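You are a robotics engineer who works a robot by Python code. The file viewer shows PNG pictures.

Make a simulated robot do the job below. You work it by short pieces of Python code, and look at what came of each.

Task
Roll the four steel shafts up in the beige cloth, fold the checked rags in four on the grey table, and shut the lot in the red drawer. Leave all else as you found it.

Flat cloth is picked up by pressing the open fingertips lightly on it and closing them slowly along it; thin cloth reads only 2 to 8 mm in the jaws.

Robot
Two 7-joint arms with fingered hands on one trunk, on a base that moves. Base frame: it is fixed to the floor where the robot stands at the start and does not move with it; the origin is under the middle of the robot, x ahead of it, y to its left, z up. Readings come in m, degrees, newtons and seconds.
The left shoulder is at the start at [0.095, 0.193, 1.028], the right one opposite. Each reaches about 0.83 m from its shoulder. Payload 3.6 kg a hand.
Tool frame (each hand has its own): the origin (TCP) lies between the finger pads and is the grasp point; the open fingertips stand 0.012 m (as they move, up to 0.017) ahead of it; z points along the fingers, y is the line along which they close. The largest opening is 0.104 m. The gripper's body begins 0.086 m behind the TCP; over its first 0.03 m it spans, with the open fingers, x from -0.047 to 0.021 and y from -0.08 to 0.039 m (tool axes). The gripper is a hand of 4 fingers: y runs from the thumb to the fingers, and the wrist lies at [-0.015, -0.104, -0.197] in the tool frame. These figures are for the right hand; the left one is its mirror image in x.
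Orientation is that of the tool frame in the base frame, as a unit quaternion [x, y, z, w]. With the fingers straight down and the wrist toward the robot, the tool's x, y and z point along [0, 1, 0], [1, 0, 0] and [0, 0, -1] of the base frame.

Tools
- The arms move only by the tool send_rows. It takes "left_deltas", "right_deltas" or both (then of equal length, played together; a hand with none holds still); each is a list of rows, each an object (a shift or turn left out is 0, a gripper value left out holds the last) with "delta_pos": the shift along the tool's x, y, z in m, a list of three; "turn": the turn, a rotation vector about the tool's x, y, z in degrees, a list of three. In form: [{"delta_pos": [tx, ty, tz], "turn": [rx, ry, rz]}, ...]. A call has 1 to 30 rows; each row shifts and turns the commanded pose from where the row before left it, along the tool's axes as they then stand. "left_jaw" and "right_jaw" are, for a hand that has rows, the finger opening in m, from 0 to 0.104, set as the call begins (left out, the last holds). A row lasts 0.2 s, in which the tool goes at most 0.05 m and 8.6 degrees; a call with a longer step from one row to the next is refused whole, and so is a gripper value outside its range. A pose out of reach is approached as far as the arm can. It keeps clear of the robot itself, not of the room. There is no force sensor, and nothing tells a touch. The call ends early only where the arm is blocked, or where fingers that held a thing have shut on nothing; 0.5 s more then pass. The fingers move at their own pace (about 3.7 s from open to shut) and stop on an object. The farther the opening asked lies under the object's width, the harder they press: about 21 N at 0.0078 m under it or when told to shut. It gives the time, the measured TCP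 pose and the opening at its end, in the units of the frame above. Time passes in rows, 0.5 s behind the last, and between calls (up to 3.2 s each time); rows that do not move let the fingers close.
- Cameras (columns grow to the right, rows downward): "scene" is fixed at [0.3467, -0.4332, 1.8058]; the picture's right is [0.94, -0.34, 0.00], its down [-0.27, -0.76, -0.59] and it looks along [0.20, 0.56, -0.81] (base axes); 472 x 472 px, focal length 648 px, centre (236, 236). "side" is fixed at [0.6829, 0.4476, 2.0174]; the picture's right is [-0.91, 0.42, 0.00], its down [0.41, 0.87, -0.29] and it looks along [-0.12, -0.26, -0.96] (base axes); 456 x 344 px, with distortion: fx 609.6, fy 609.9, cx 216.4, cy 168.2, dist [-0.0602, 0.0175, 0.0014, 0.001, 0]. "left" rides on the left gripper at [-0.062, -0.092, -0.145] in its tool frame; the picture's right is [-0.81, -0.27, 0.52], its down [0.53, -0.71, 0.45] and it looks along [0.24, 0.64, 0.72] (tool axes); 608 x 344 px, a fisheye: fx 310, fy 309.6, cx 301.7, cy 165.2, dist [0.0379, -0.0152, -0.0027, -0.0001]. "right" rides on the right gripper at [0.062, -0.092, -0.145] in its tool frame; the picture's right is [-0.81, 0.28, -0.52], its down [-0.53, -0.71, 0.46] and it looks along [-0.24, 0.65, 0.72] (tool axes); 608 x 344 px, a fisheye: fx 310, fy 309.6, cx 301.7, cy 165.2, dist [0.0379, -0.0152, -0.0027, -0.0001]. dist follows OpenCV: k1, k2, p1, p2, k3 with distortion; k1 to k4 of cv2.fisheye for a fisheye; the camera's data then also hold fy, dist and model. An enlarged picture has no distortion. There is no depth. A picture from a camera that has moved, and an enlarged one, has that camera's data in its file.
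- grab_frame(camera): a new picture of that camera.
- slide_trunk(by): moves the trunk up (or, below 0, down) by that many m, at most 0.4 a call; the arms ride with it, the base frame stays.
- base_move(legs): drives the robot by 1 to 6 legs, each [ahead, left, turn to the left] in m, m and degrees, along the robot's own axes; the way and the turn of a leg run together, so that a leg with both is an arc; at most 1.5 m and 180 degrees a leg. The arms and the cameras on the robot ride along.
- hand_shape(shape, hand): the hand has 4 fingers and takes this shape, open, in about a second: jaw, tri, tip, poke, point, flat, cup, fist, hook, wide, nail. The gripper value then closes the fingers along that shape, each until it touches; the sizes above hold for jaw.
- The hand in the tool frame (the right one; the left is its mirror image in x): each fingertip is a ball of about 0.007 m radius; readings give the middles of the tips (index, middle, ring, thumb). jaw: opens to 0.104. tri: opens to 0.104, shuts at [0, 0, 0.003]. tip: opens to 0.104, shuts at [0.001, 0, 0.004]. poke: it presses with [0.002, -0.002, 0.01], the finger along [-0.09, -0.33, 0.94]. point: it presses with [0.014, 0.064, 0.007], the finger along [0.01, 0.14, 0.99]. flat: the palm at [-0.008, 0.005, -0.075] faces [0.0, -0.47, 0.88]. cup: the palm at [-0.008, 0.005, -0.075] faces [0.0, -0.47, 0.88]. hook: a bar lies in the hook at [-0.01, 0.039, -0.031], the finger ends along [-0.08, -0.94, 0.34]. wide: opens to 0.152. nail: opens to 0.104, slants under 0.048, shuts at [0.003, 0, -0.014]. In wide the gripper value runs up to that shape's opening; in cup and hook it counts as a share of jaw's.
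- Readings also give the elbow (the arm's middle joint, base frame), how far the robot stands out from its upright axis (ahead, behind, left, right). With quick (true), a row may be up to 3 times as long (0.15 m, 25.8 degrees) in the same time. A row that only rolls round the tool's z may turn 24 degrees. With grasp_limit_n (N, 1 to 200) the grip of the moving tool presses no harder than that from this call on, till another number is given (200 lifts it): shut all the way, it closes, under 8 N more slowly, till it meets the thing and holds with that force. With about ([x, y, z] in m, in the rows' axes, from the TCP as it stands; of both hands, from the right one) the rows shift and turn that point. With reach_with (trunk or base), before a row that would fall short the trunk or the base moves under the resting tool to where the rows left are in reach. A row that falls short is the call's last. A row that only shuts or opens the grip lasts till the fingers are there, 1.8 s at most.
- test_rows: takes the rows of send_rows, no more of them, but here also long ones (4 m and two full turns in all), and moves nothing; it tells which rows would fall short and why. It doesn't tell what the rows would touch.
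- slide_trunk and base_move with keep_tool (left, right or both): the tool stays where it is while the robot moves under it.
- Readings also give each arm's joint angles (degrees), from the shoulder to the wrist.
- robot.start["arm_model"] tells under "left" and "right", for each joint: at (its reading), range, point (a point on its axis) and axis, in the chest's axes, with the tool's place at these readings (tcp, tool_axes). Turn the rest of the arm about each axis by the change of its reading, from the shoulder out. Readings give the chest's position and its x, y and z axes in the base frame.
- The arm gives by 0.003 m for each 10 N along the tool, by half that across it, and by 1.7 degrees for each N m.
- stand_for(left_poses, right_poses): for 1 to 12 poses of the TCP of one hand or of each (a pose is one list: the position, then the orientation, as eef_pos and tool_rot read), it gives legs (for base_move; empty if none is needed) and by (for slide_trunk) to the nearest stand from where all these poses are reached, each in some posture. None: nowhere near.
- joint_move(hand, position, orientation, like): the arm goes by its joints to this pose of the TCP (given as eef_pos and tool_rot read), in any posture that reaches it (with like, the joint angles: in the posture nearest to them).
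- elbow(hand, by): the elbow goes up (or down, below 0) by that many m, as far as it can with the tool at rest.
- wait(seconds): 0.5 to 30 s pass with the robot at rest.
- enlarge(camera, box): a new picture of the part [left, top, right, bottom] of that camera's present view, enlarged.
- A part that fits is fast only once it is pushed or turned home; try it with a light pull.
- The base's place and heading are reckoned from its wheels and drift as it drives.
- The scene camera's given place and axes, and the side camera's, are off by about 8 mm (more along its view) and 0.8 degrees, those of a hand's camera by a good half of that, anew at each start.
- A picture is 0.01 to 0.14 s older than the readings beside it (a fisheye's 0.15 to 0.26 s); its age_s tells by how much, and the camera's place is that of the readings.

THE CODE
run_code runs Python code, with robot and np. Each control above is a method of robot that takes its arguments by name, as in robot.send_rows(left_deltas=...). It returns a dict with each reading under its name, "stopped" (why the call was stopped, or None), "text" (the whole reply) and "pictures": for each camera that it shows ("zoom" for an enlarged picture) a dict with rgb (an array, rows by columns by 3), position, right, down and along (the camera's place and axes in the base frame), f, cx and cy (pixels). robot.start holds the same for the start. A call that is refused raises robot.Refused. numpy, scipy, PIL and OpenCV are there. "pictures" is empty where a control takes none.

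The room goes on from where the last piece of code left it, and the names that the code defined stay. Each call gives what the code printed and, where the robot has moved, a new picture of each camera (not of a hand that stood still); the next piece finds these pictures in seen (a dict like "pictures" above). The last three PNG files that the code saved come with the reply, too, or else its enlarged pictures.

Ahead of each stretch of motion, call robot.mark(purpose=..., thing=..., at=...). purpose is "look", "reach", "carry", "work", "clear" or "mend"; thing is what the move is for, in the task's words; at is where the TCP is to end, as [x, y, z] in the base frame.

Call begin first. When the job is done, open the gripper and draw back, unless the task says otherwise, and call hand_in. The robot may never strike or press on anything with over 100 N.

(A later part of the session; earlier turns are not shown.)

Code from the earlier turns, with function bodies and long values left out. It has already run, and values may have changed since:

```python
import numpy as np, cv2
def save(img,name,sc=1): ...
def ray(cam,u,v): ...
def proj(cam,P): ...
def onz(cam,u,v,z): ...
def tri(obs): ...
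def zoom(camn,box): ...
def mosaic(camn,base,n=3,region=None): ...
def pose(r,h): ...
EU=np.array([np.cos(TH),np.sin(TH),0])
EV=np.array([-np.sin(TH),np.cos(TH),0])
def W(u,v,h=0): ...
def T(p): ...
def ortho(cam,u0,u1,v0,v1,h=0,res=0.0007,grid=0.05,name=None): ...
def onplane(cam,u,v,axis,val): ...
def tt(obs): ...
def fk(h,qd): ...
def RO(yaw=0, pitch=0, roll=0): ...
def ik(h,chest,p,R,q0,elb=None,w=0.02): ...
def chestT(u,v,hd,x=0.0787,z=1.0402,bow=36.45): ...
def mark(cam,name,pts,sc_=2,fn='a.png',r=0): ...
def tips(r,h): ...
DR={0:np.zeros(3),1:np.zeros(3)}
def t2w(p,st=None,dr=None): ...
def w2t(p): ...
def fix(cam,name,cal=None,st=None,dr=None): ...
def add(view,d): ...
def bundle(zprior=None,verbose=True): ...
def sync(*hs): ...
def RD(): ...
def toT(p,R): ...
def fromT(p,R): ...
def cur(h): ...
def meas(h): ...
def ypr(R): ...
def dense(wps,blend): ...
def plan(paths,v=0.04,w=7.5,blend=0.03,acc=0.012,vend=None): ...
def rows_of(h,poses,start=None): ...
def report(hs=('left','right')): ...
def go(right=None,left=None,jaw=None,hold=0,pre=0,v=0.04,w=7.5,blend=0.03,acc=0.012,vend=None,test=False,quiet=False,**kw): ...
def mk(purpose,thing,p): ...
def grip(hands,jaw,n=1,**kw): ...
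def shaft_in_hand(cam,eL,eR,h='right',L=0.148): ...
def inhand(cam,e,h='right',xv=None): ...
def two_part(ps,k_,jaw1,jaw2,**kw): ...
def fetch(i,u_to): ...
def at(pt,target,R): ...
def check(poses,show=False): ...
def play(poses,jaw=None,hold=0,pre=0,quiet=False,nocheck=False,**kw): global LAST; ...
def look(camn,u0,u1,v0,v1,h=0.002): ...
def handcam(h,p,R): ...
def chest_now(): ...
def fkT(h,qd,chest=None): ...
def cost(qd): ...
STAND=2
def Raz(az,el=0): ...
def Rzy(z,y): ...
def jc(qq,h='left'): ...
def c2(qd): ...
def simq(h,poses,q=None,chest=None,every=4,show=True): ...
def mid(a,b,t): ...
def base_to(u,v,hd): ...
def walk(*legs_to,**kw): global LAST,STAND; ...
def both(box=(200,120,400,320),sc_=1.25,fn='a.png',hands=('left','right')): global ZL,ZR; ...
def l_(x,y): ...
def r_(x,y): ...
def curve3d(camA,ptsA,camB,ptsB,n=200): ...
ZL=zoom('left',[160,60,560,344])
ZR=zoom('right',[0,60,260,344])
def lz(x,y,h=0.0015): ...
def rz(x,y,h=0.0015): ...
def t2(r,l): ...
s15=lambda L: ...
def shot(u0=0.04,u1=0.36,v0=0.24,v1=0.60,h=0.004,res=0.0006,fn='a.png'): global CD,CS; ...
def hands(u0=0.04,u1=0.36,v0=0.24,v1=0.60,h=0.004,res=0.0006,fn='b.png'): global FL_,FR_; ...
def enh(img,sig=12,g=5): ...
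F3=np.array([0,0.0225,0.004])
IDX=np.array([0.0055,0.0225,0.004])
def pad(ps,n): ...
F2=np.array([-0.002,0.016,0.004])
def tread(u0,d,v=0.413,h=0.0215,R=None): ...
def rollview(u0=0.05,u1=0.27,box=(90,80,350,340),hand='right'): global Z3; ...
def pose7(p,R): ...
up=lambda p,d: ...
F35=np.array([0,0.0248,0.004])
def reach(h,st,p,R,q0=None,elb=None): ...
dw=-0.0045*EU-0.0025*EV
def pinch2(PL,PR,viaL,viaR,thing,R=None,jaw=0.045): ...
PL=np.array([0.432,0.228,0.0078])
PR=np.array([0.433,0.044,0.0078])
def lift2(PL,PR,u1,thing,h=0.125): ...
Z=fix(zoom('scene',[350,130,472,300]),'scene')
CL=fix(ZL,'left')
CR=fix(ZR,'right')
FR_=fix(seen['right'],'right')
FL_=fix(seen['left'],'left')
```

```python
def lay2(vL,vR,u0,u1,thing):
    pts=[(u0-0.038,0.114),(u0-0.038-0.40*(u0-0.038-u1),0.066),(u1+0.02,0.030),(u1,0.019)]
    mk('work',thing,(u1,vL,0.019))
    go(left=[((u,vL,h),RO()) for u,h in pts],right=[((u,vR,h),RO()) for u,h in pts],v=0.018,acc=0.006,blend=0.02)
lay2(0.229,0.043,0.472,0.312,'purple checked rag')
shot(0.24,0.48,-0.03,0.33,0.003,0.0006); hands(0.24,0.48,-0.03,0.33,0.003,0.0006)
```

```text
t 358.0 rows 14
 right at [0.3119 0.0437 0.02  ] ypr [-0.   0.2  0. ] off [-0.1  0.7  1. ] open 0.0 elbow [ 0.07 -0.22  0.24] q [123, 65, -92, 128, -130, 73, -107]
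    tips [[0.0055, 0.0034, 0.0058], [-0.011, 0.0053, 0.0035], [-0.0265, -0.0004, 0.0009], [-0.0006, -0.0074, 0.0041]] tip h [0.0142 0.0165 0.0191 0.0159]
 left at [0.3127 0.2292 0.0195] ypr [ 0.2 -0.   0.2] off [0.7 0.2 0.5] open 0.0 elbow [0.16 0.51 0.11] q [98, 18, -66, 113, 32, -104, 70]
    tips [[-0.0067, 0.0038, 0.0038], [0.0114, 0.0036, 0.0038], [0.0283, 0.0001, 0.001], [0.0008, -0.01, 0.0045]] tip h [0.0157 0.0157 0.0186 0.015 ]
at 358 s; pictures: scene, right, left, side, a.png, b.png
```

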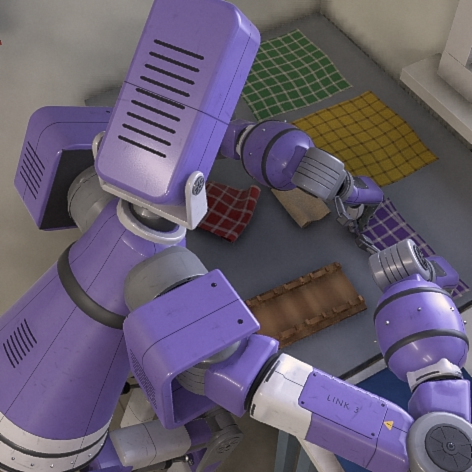

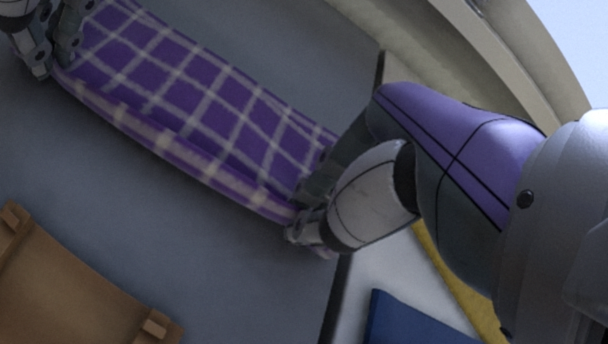

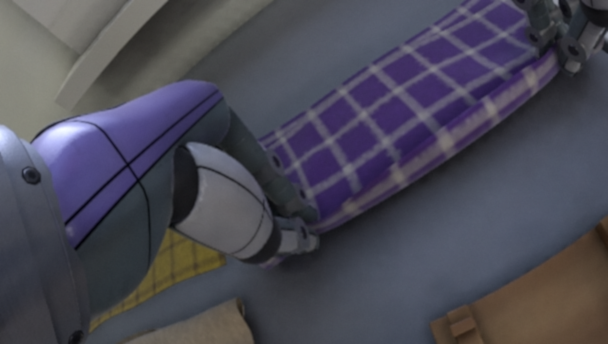

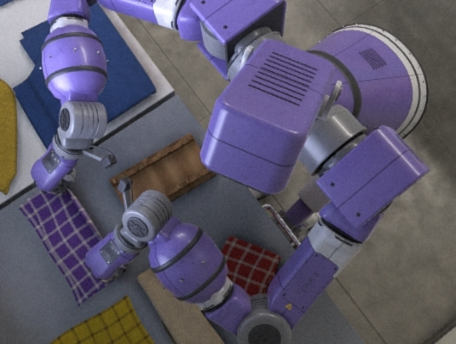

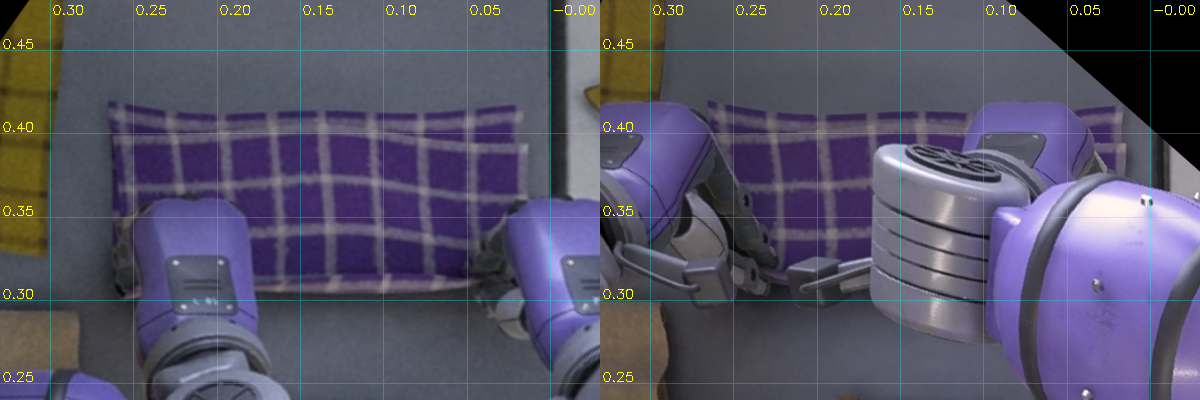

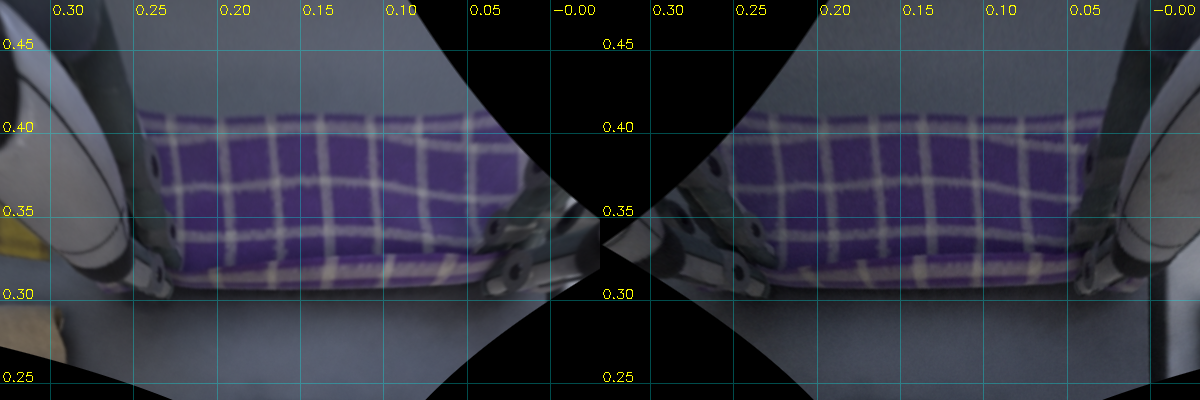

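```python
def drop2(vL,vR,u1,thing):
    mk('clear',thing,(u1-0.024,vL,0.032))
    go(left=[((u1-0.024,vL,0.032),RO(0,8,0))],right=[((u1-0.024,vR,0.032),RO(0,8,0))],jaw=0.035,pre=3,v=0.006,w=2.5,acc=0.004)
drop2(0.229,0.043,0.312,'purple checked rag')
shot(0.24,0.48,-0.03,0.33,0.003,0.0006); hands(0.24,0.48,-0.03,0.33,0.003,0.0006)
```

```text
t 361.0 rows 9
 right at [0.2882 0.0429 0.0326] ypr [ 0.   8.  -0.1] off [ 0.2 -0.1  0.6] open 0.0364 elbow [ 0.07 -0.22  0.25] q [127, 65, -92, 128, -118, 77, -111]
    tips [[0.0056, 0.0255, 0.0039], [-0.0106, 0.0248, 0.0043], [-0.0279, 0.0251, -0.0001], [0.0002, -0.0251, 0.0036]] tip h [0.0252 0.0249 0.0293 0.0325]
 left at [0.2889 0.2288 0.0326] ypr [0.1 8.  0.1] off [ 0.9 -0.2  0.6] open 0.0351 elbow [0.17 0.51 0.14] q [103, 18, -66, 113, 44, -107, 74]
    tips [[-0.0056, 0.0248, 0.0048], [0.0111, 0.0248, 0.0039], [0.028, 0.0252, 0.0006], [-0.0006, -0.0256, 0.0023]] tip h [0.0244 0.0253 0.0285 0.0339]
at 361 s; pictures: scene, right, left, side, a.png, b.png
```

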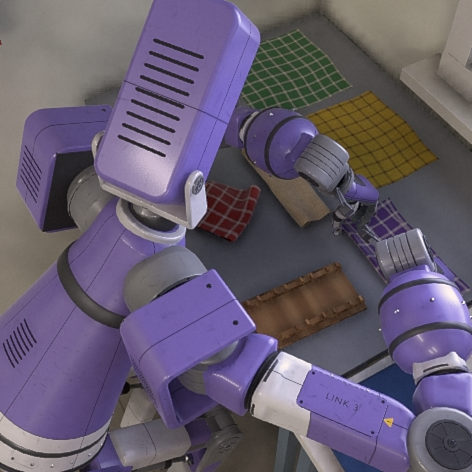

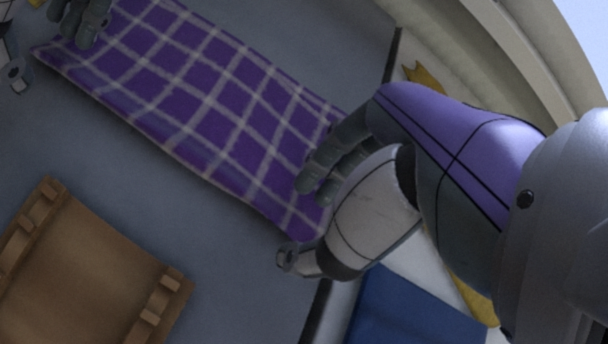

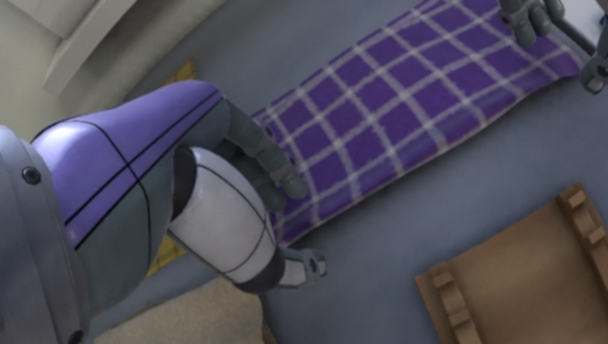

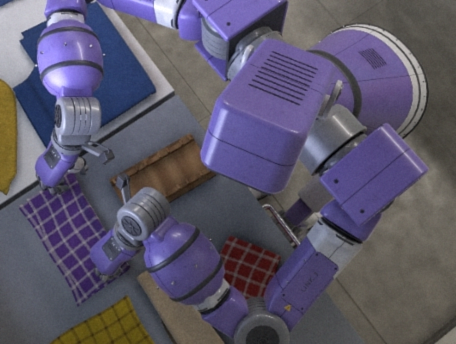

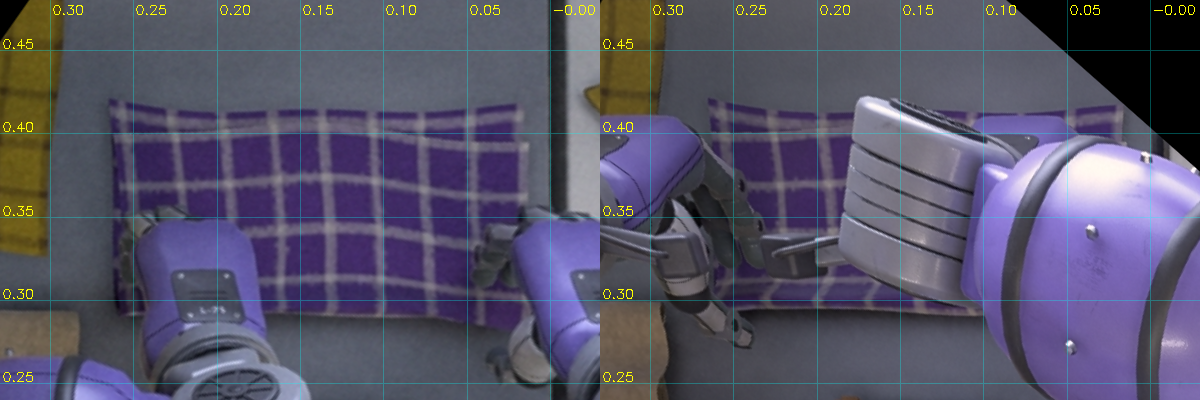

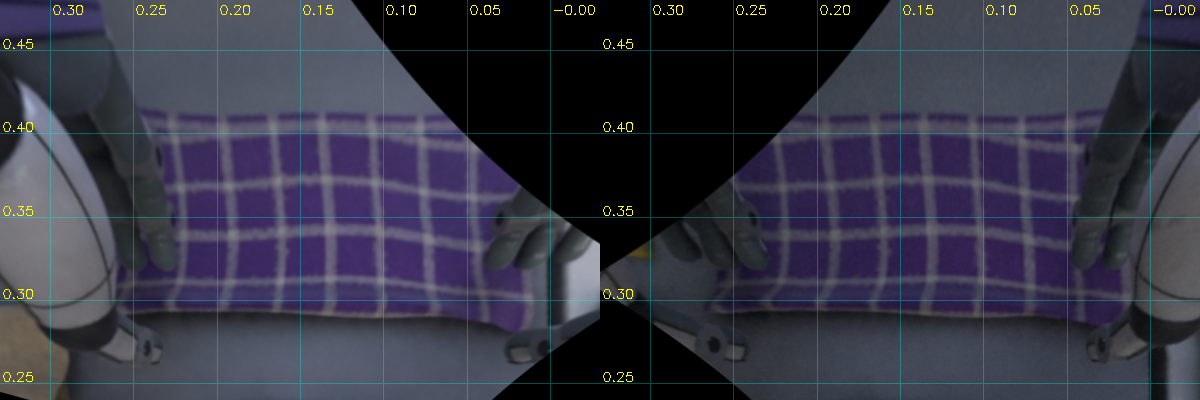

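```python
Rm=RO(-90,0,0); PL=np.array([0.348,0.144,0.0090])
wl=[((0.292,0.226,0.055),RO(-8,7,0)),((0.335,0.17,0.062),RO(-60,0,0)),(up(PL,0.03),Rm),(PL,Rm)]
wr=[((0.287,0.04,0.06),RO(0,7,0)),((0.28,-0.04,0.10),RO(0,3,0)),((0.27,-0.125,0.10),RO(0,0,0))]
pl=plan({'left':wl},v=0.03,w=8,acc=0.008,vend=0.0025,blend=0.02)['left']; pr=plan({'right':wr},v=0.035,acc=0.012)['right']; n=max(len(pr),len(pl))
_=simq('right',pr,every=4)
mk('reach','purple checked rag',PL)
play({'right':pad(pr,n),'left':pad(pl,n)},jaw={'left':0.042,'right':0.045})
grip(['left'],0.0,n=2,grasp_limit_n=20)
Z=look('scene',0.26,0.44,0.0,0.28); save(Z['rgb'],'b.png',1.6); both(hands=('left',))
```

```text
right 0 [ 123.   65.  -86.  128. -118.   80. -112.] tcp [0.29 0.04 0.04] elbow [ 0.07 -0.22  0.24] wrist [0.21 0.03 0.25] err 0.0
right 4 [ 114.   81.  -65.  129. -110.   79. -128.] tcp [ 0.28 -0.04  0.1 ] elbow [-0.01 -0.26  0.24] wrist [ 0.19 -0.06  0.3 ] err 0.0
right 8 [  94.   96.  -50.  125. -104.   64. -143.] tcp [ 0.27 -0.12  0.1 ] elbow [-0.09 -0.27  0.27] wrist [ 0.17 -0.14  0.3 ] err 0.0
t 365.1 rows 20
 right at [ 0.2696 -0.1248  0.1007] ypr [0.2 0.  0. ] off [-0.4  0.2  0.7] open 0.045 elbow [-0.08 -0.27  0.25] q [130, 95, -83, 125, -105, 68, -144]
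    tips [[0.0058, 0.0296, 0.0043], [-0.0112, 0.0296, 0.0045], [-0.0279, 0.03, 0.0003], [-0.0006, -0.0307, 0.004]] tip h [0.0964 0.0962 0.1004 0.0967]
 left at [0.3486 0.1434 0.0127] ypr [-89.9  -0.3  -0. ] off [ 0.6 -0.6  3.7] open 0.0419 elbow [0.18 0.46 0.15] q [106, 8, -64, 72, 86, -74, -37]
    tips [[-0.0064, 0.0282, 0.004], [0.0106, 0.0282, 0.0036], [0.0279, 0.0279, -0.0008], [0.0004, -0.0289, 0.0025]] tip h [0.0089 0.0093 0.0137 0.01  ]
t 367.7 rows 2
 left at [0.3487 0.1437 0.0135] ypr [-89.8  -0.4   0.1] off [ 0.7 -0.3  4.5] open 0.0 elbow [0.18 0.46 0.15] q [106, 8, -64, 72, 86, -74, -37]
    tips [[-0.0053, 0.0041, 0.0043], [0.0101, 0.003, 0.0043], [0.0279, 0.0005, -0.0005], [0.0007, -0.0114, 0.0038]] tip h [0.0092 0.0092 0.014  0.0096]
at 368 s; pictures: scene, right, left, side, b.png, a.png
```

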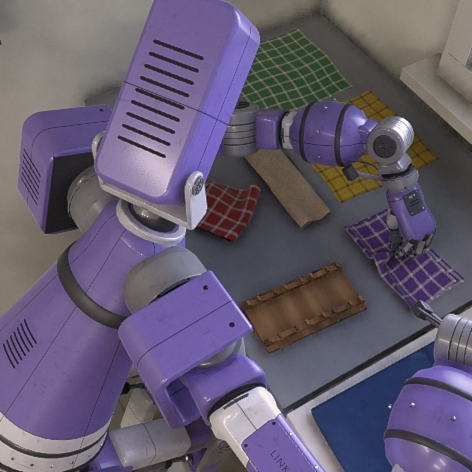

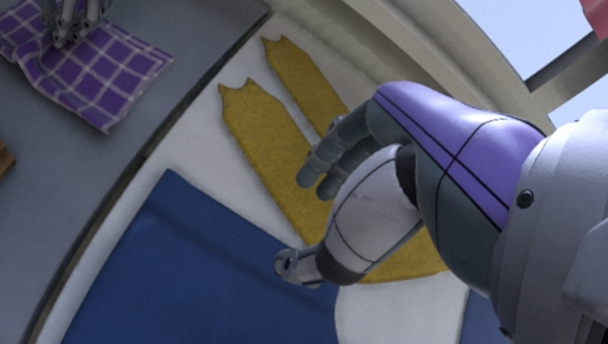

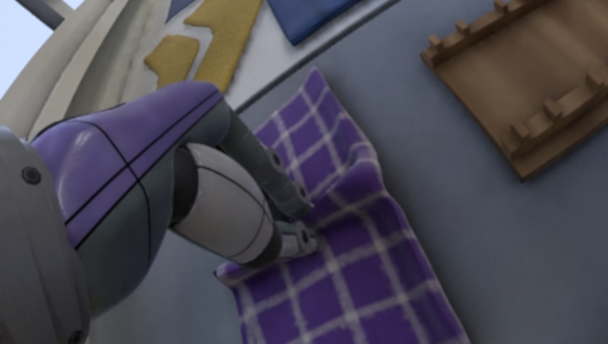

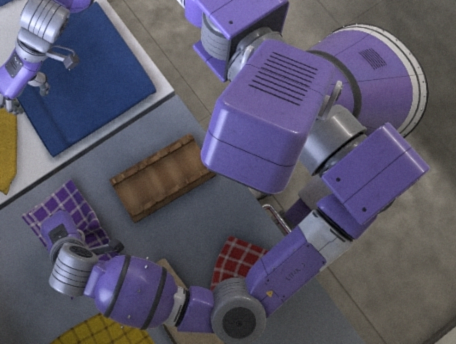

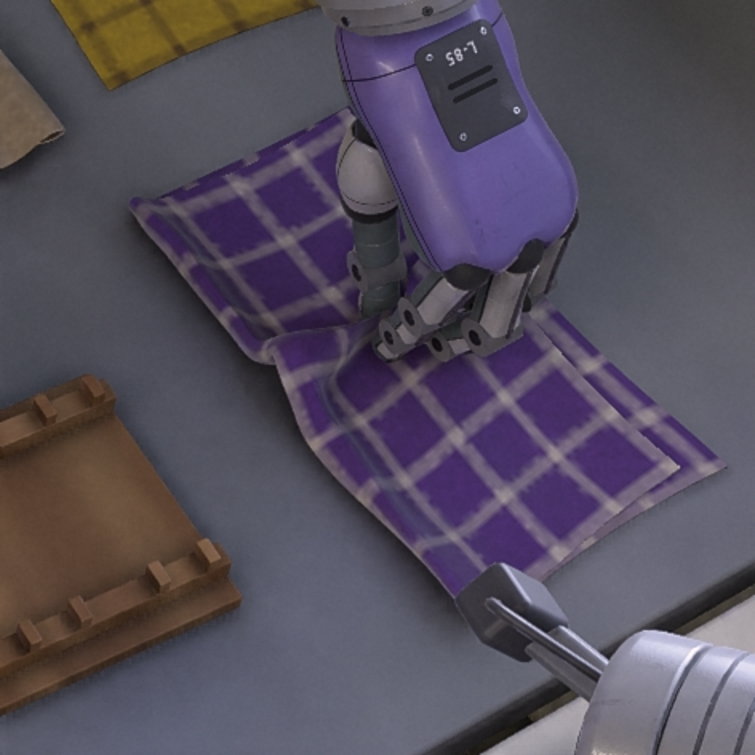

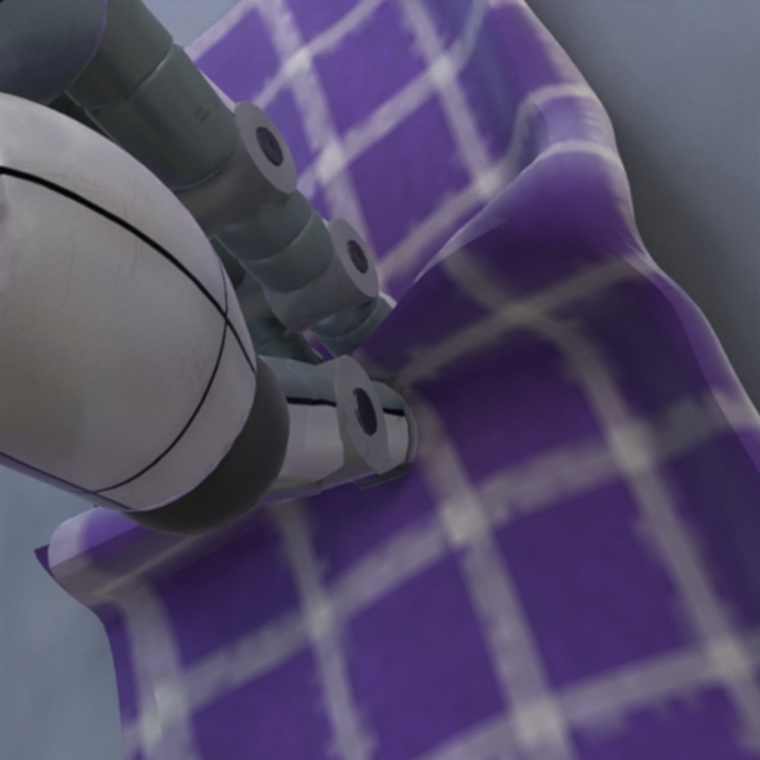

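```python
TL=np.array([0.425,0.178,0.145])
mk('work','purple checked rag',TL)
go(left=[(up(PL,0.06),Rm),((0.375,0.155,0.13),Rm),(TL,RO(-88,2,0))],v=0.022,acc=0.006,blend=0.03)
Z=fix(zoom('scene',[350,130,472,260]),'scene'); save(Z['rgb'],'b.png',1.6)
Z2=fix(zoom('right',[0,0,200,140]),'right'); save(Z2['rgb'],'c.png',1.2)
```

```text
t 370.6 rows 12
 left at [0.4253 0.178  0.1462] ypr [-87.9   2.2   0.1] off [ 0.3 -0.   1.2] open 0.0 elbow [0.2  0.4  0.27] q [128, -2, -61, 36, 95, -87, -52]
    tips [[-0.0068, 0.0031, 0.0042], [0.0105, 0.0041, 0.0042], [0.0279, 0.0005, -0.0005], [0.0007, -0.0114, 0.0038]] tip h [0.1419 0.1419 0.1467 0.1428]
at 372 s; pictures: scene, left, side, b.png, c.png
```

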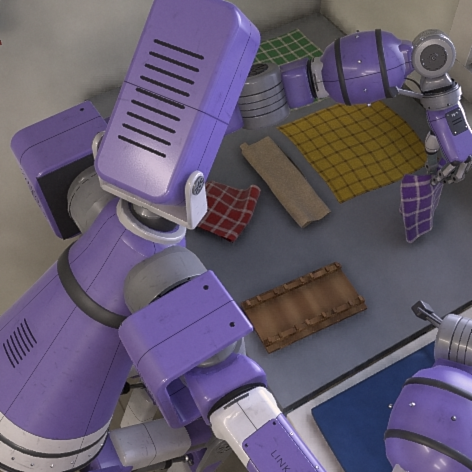

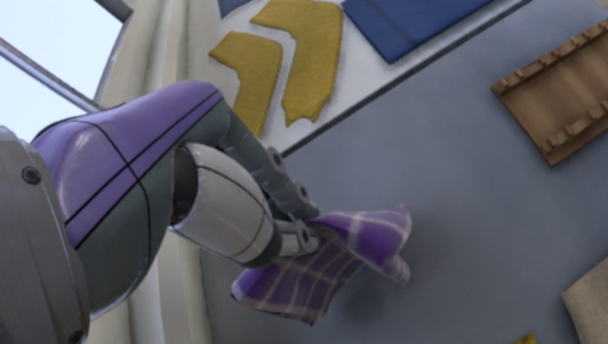

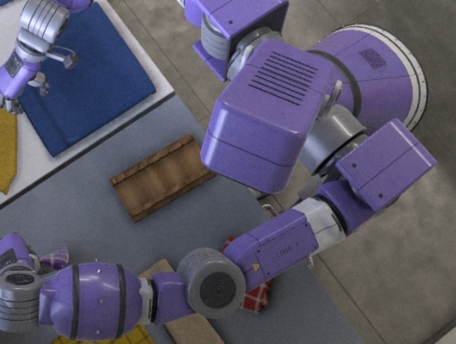

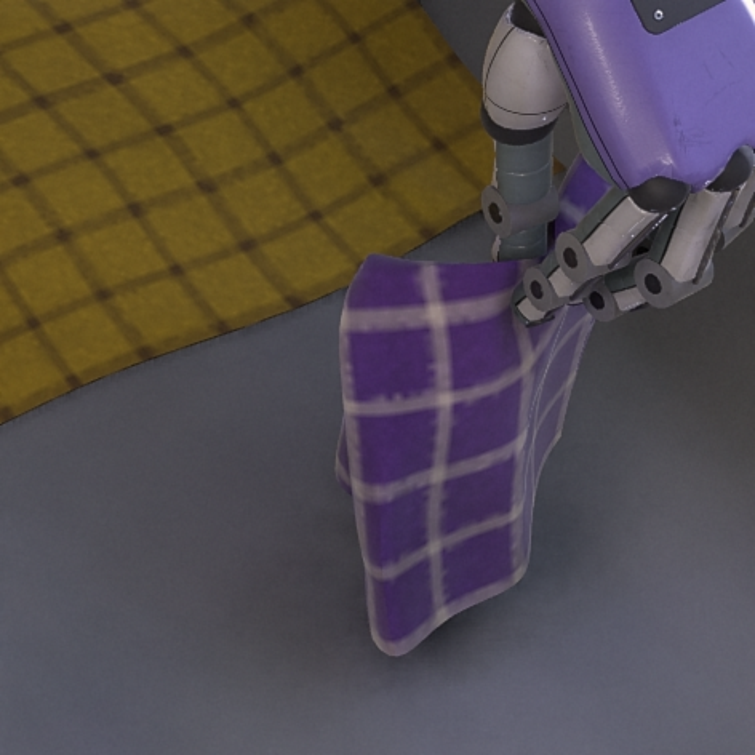

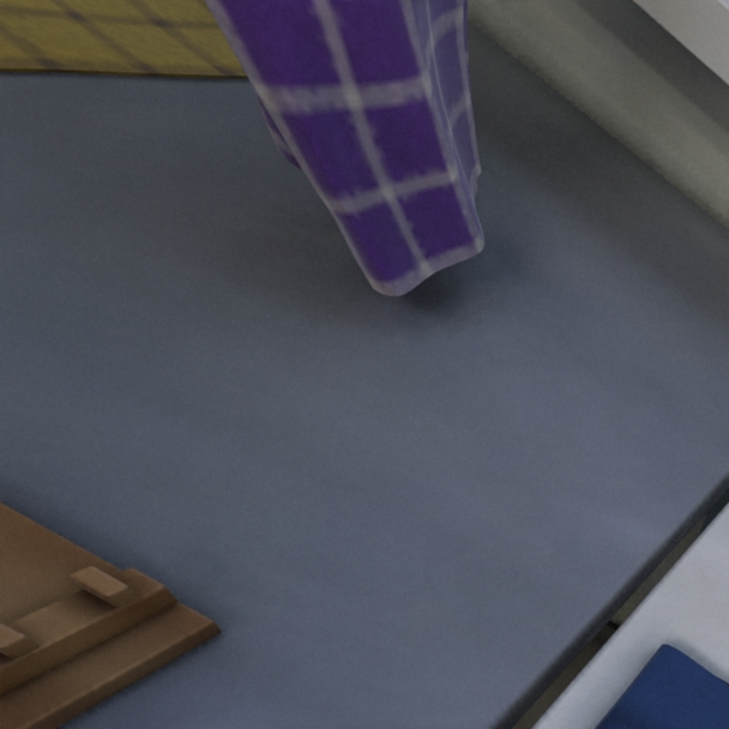

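```python
def lay1(p0,p1,yaw,thing,lean=14):
    p0=np.array(p0[:2]); p1=np.array(p1[:2]); f=lambda t,h:(*(p0+t*(p1-p0)),h)
    wl=[(f(0.2,0.100),RO(yaw,2,0)),(f(0.6,0.054),RO(yaw,6,0)),(f(1.0,0.026),RO(yaw,lean,0))]
    mk('work',thing,wl[-1][0]); go(left=wl,v=0.018,acc=0.006,blend=0.025)
def drop1(p1,yaw,thing,lean=14):
    d=np.array([np.cos(np.radians(yaw)),np.sin(np.radians(yaw)),0]); p=np.array([p1[0],p1[1],0.026])
    wl=[(p+0.007*d,RO(yaw,lean-2,0)),(p+0.018*d+[0,0,0.05],RO(yaw+6,4,0))]
    mk('clear',thing,wl[-1][0]); go(left=wl,jaw=0.04,pre=4,v=0.012,acc=0.005,blend=0.005)
lay1(TL,(0.347,0.044),-96,'purple checked rag')
Z=look('scene',0.26,0.46,-0.02,0.22); save(Z['rgb'],'b.png',1.6); both(box=(60,20,400,344),hands=('left',))
Z2=fix(zoom('right',[0,0,220,180]),'right'); save(Z2['rgb'],'c.png',1.2)
```

```text
t 375.2 rows 14
 left at [0.3476 0.0436 0.0269] ypr [-95.7  13.8   0.2] off [ 0.6 -0.4  0.9] open 0.0 elbow [0.17 0.31 0.24] q [126, -20, -89, 35, 105, -74, -46]
    tips [[-0.0068, 0.0031, 0.0042], [0.0105, 0.0041, 0.0042], [0.0279, 0.0005, -0.0005], [0.0007, -0.0114, 0.0038]] tip h [0.0221 0.0219 0.0273 0.0259]
at 375 s; pictures: scene, left, side, b.png, a.png, c.png
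```

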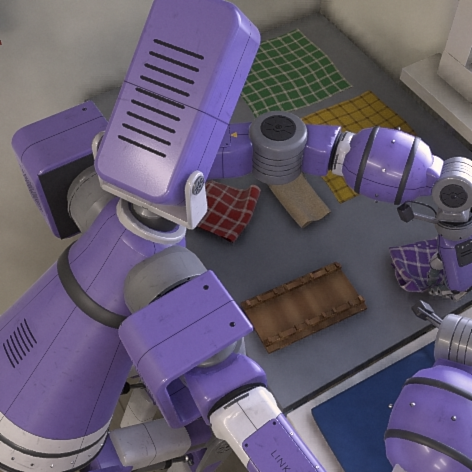

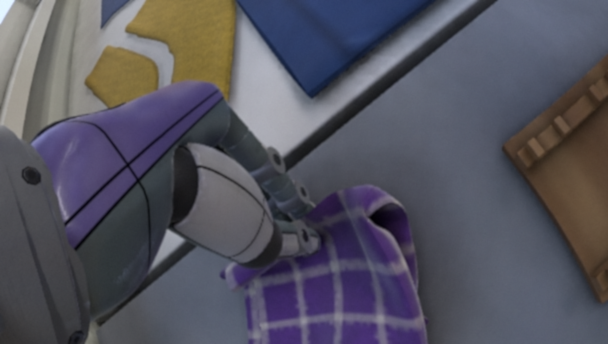

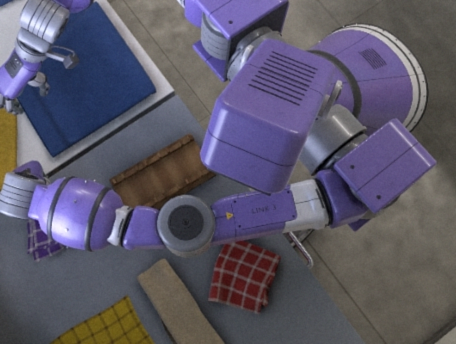

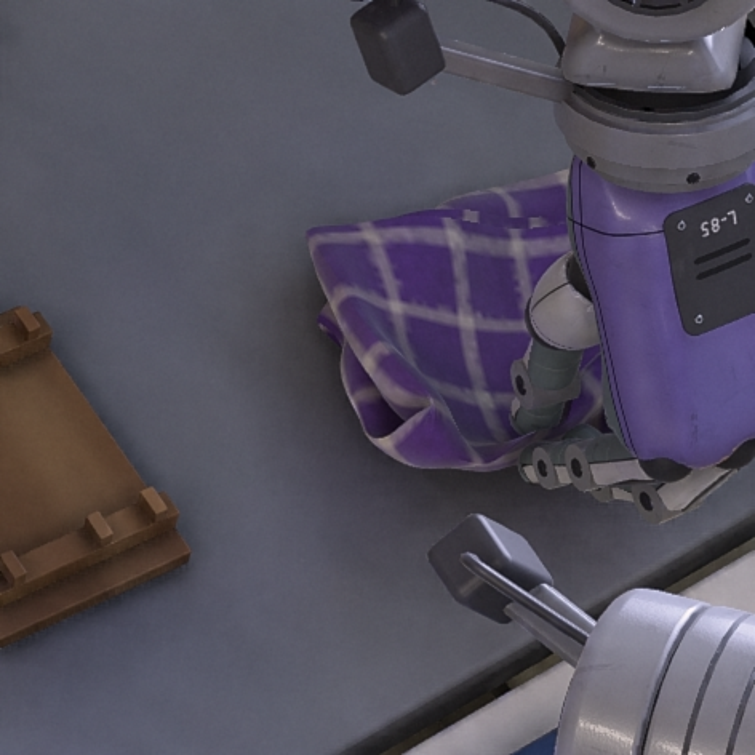

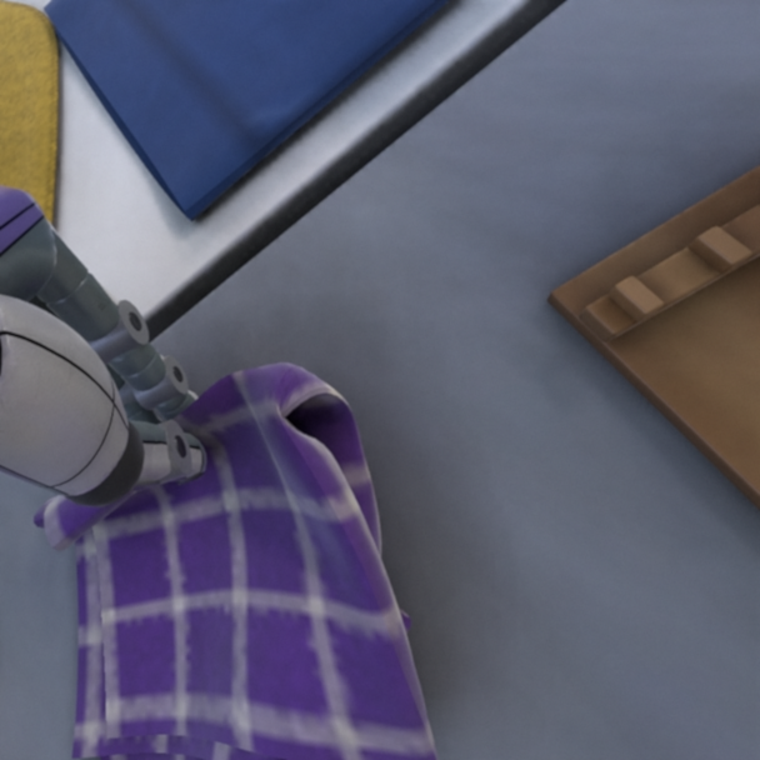

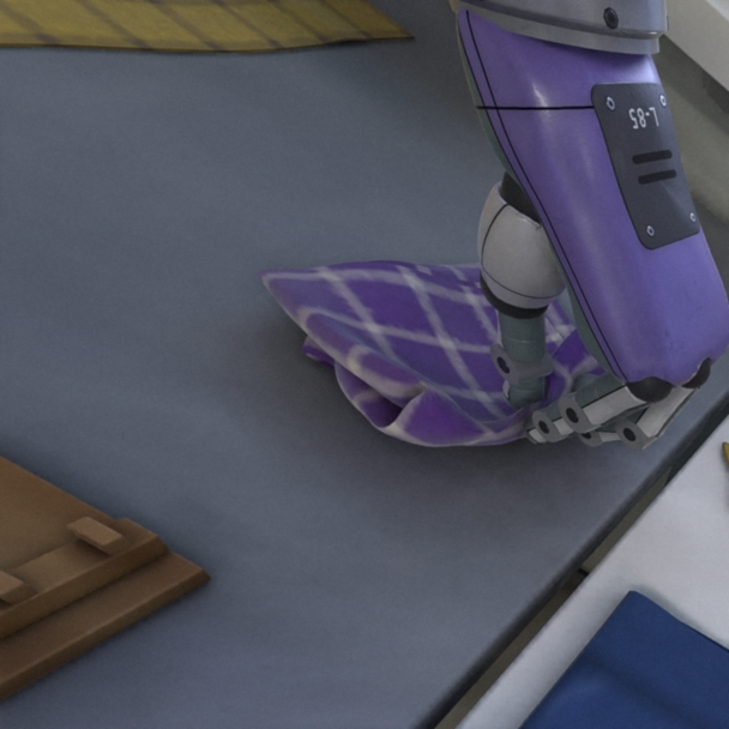

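```python
drop1((0.347,0.044),-96,'purple checked rag')
Z=look('scene',0.26,0.46,-0.02,0.22); save(Z['rgb'],'b.png',1.6); both(box=(100,60,384,344),hands=('left',))
Z2=fix(zoom('right',[0,0,220,180]),'right'); save(Z2['rgb'],'c.png',1.2)
```

```text
t 379.0 rows 12
 left at [0.3462 0.0263 0.0768] ypr [-89.7   4.    0.2] off [1.  0.2 0.8] open 0.04 elbow [0.19 0.34 0.26] q [127, -13, -83, 47, 105, -68, -36]
    tips [[-0.0059, 0.0279, 0.0045], [0.0119, 0.0271, 0.0036], [0.0273, 0.0286, 0.0004], [0.0001, -0.0282, 0.0034]] tip h [0.0703 0.0714 0.0745 0.0754]
at 379 s; pictures: scene, left, side, b.png, a.png, c.png
```

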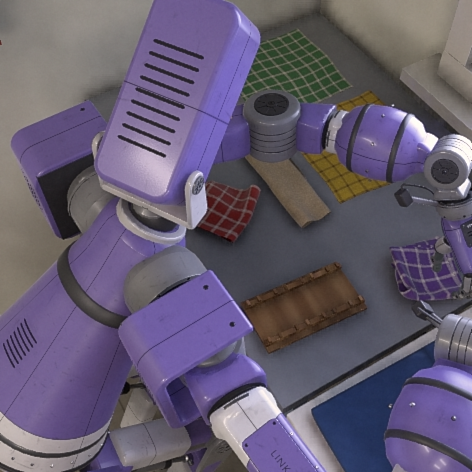

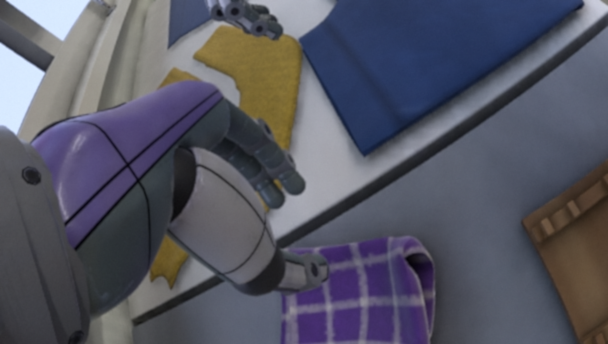

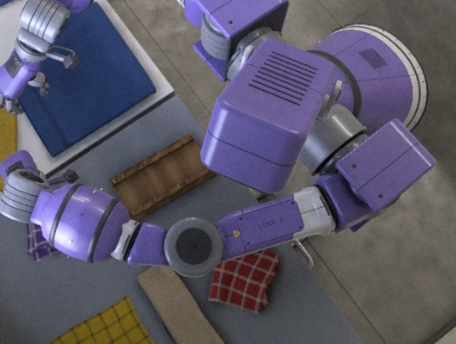

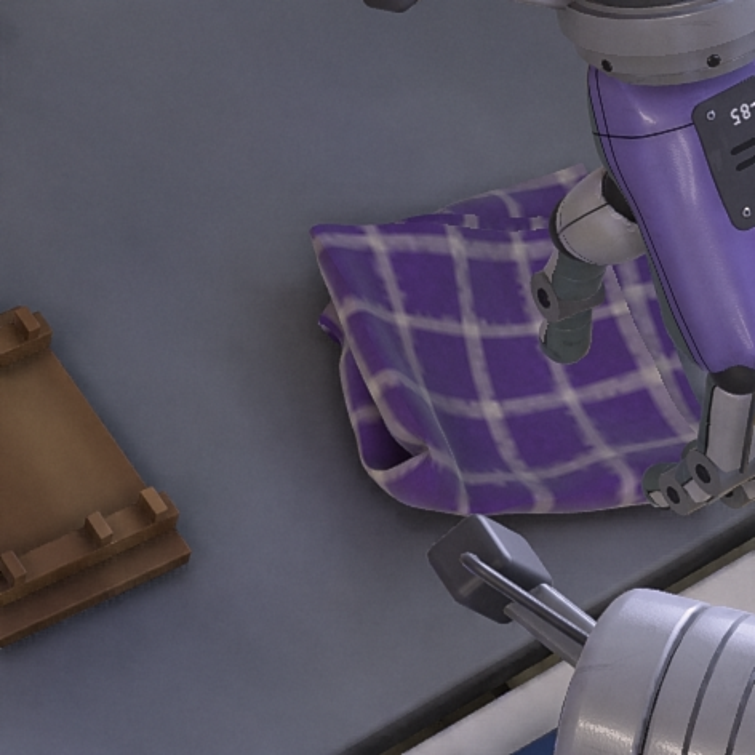

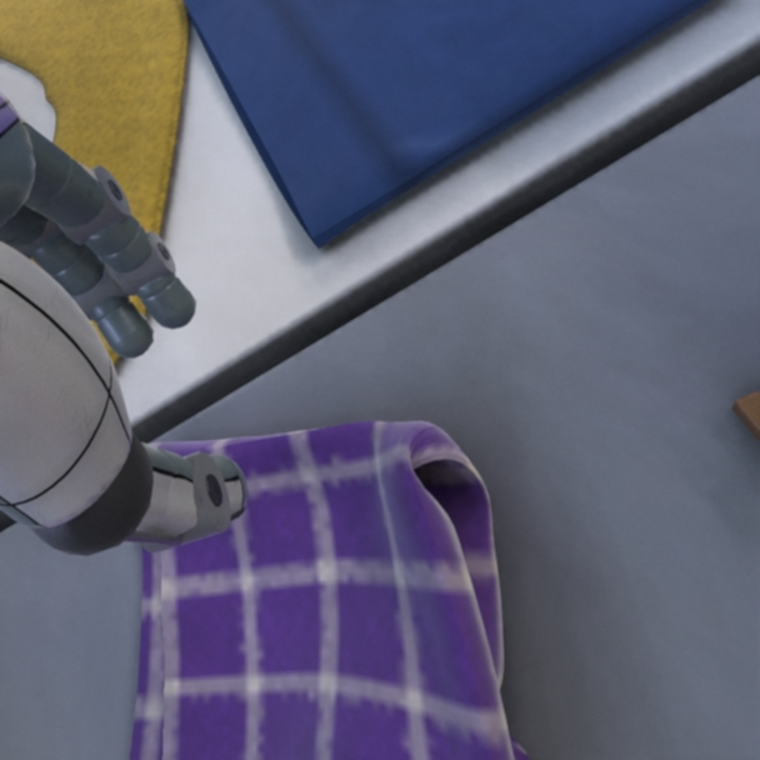

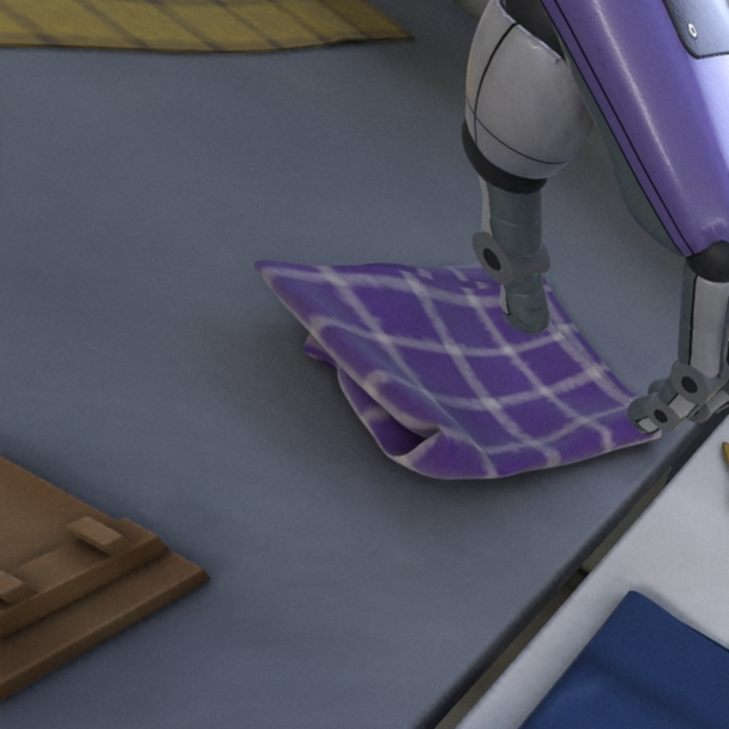

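```python
for nm,a,b in [('top corner',(256,263),(311,228)),('lower corner',(304,348),(318,322)),('closed low',(393,459),(369,470)),('closed top',(438,430),(428,452)),('crease2 mid',(493,476),(470,512))]:
    print(nm,tt([(Z2,a[0]/1.2,a[1]/1.2),(Z,b[0]/1.6,b[1]/1.6)]))
```

```text
top corner (array([0.3327, 0.1551, 0.0267]), [0.0002, 0.0002])
lower corner (array([0.3202, 0.1299, 0.0104]), [0.0003, 0.0003])
closed low (array([0.2969, 0.0733, 0.0114]), [0.0006, 0.0006])
closed top (array([0.3073, 0.0616, 0.0317]), [0.0003, 0.0003])
crease2 mid (array([0.3171, 0.0454, 0.0078]), [0.0012, 0.0012])
at 379 s; pictures: none, as the robot has not moved
```

```python
Rq=RO(-103,0,0)
wl=[((0.336,0.085,0.068),Rq),((0.330,0.100,0.042),Rq),((0.318,0.102,0.024),Rq),((0.311,0.104,0.0125),Rq)]
mk('work','purple checked rag',wl[-1][0])
go(left=wl,jaw=0.055,v=0.015,acc=0.006,vend=0.003,blend=0.012,hold=1)
Z=look('scene',0.26,0.46,-0.02,0.22); save(Z['rgb'],'b.png',1.6); both(box=(100,60,384,344),hands=('left',))
Z2=fix(zoom('right',[0,0,220,180]),'right'); save(Z2['rgb'],'c.png',1.2)
```

```text
t 381.9 rows 13
 left at [0.3119 0.1037 0.0146] ypr [-102.7   -0.2    0.1] off [ 0.9 -0.3  2.1] open 0.0546 elbow [0.19 0.44 0.21] q [119, 6, -86, 71, 108, -64, -47]
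    tips [[-0.0064, 0.0334, 0.0047], [0.011, 0.0345, 0.0035], [0.0269, 0.0349, -0.0002], [-0.0001, -0.0357, 0.0029]] tip h [0.01   0.0113 0.015  0.0116]
at 382 s; pictures: scene, left, side, b.png, a.png, c.png
```

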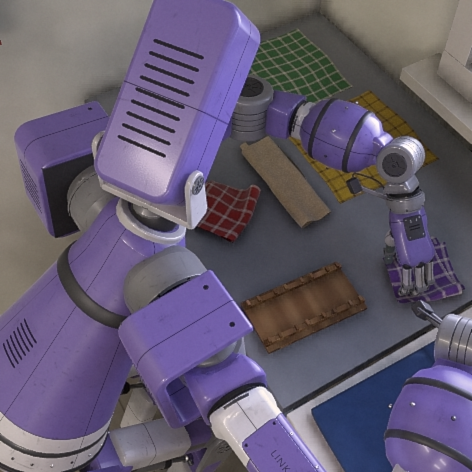

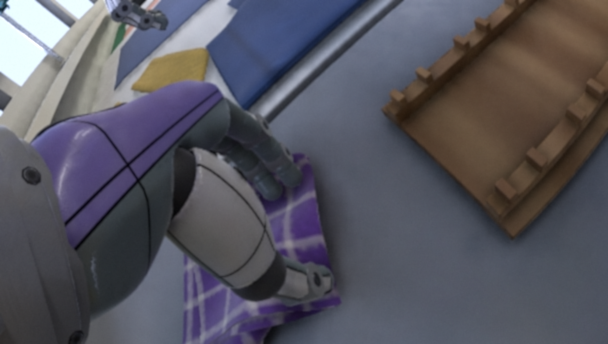

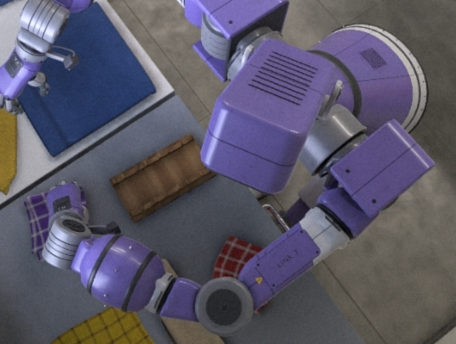

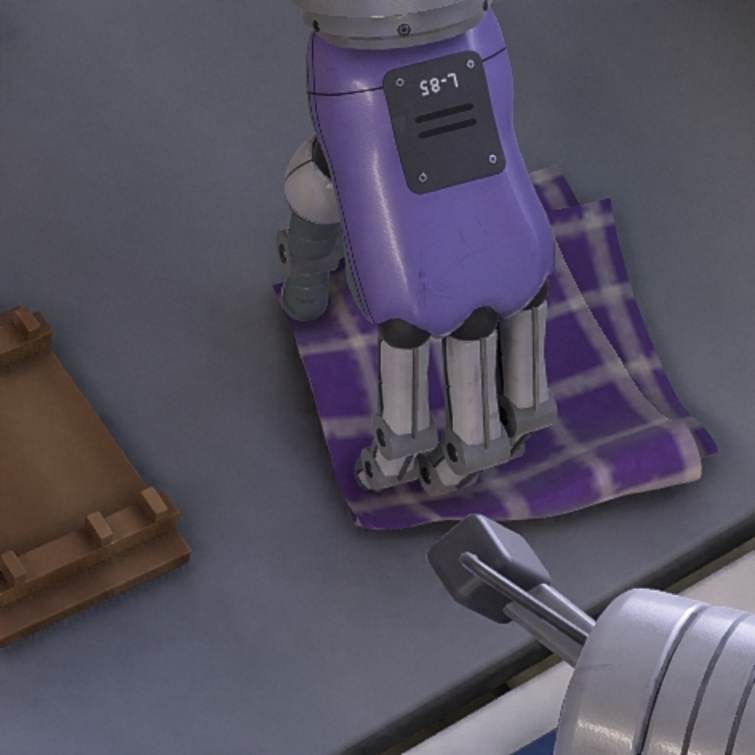

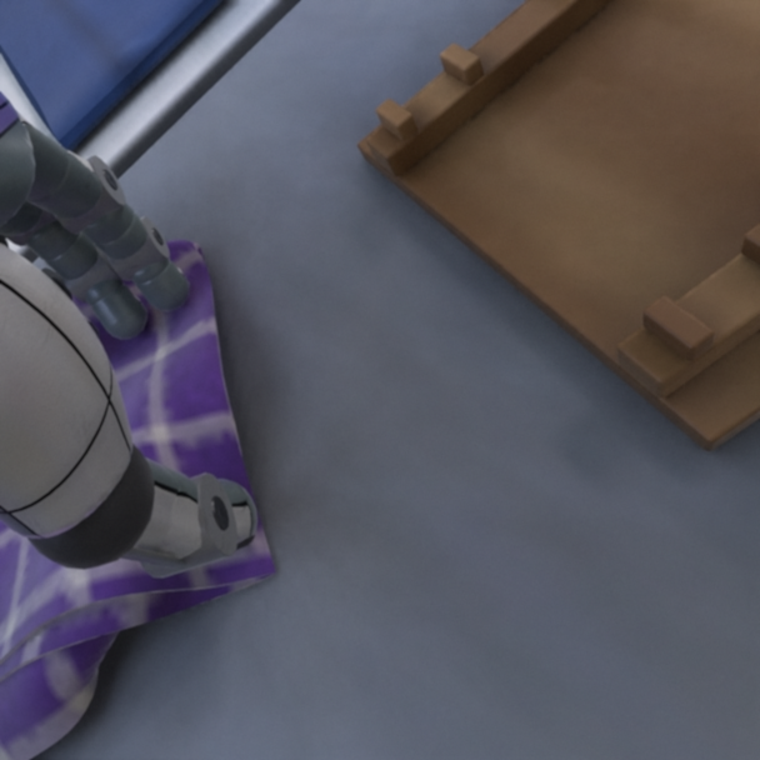

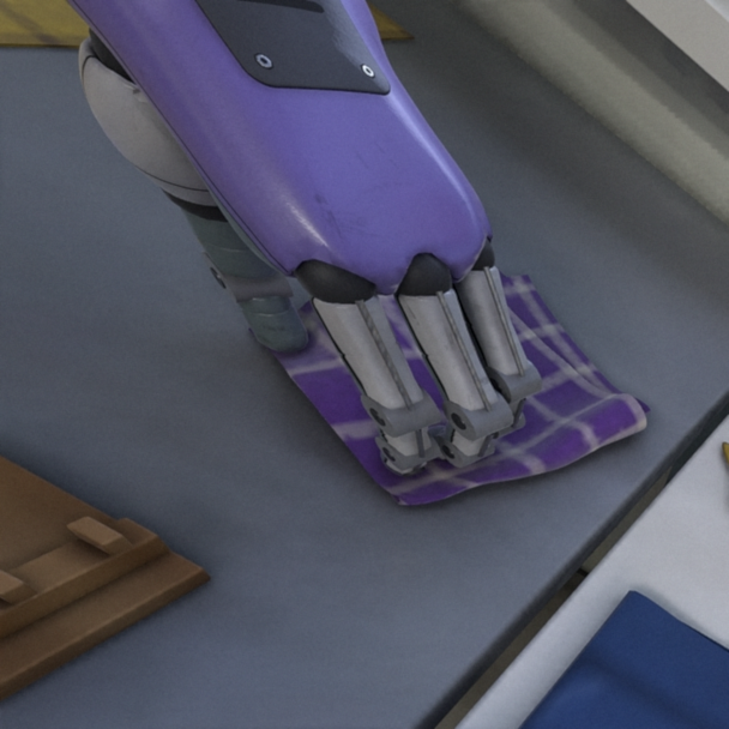

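```python
report()
print(F2,F3,F35,IDX)
print(DR,STAND)
```

```text
 left at [0.3119 0.1037 0.0146] ypr [-102.7   -0.2    0.1] off [ 0.9 -0.3  2.1] open 0.0546 elbow [0.19 0.44 0.21] q [119, 6, -86, 71, 108, -64, -47]
    tips [[-0.0064, 0.0334, 0.0047], [0.011, 0.0345, 0.0035], [0.0269, 0.0349, -0.0002], [-0.0001, -0.0357, 0.0029]] tip h [0.01   0.0113 0.015  0.0116]
 right at [ 0.2698 -0.1248  0.1004] ypr [0.2 0.2 0. ] off [-0.2  0.2  0.4] open 0.045 elbow [-0.08 -0.27  0.25] q [130, 95, -84, 125, -105, 68, -144]
    tips [[0.0058, 0.0296, 0.0043], [-0.0112, 0.0296, 0.0045], [-0.0279, 0.03, 0.0003], [-0.0006, -0.0307, 0.004]] tip h [0.096  0.0958 0.1    0.0965]
[-0.002  0.016  0.004] [0.     0.0225 0.004 ] [0.     0.0248 0.004 ] [0.0055 0.0225 0.004 ]
{0: array([0., 0., 0.]), 1: array([-0.0027,  0.0001,  0.003 ]), 2: array([-0.0027,  0.0001,  0.003 ]), 3: array([-0.0027,  0.0001,  0.003 ]), 4: array([-0.0067, -0.0031,  0.003 ])} 4
at 382 s; pictures: none, as the robot has not moved
```

```python
shot(0.0,0.65,0.0,0.86,0.002,0.001)
save(robot.grab_frame(camera='scene')['pictures']['scene']['rgb'],'b.png',2)
save(robot.grab_frame(camera='side')['pictures']['side']['rgb'],'c.png',2)
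```

```text
at 382 s; pictures: a.png, b.png, c.png
```

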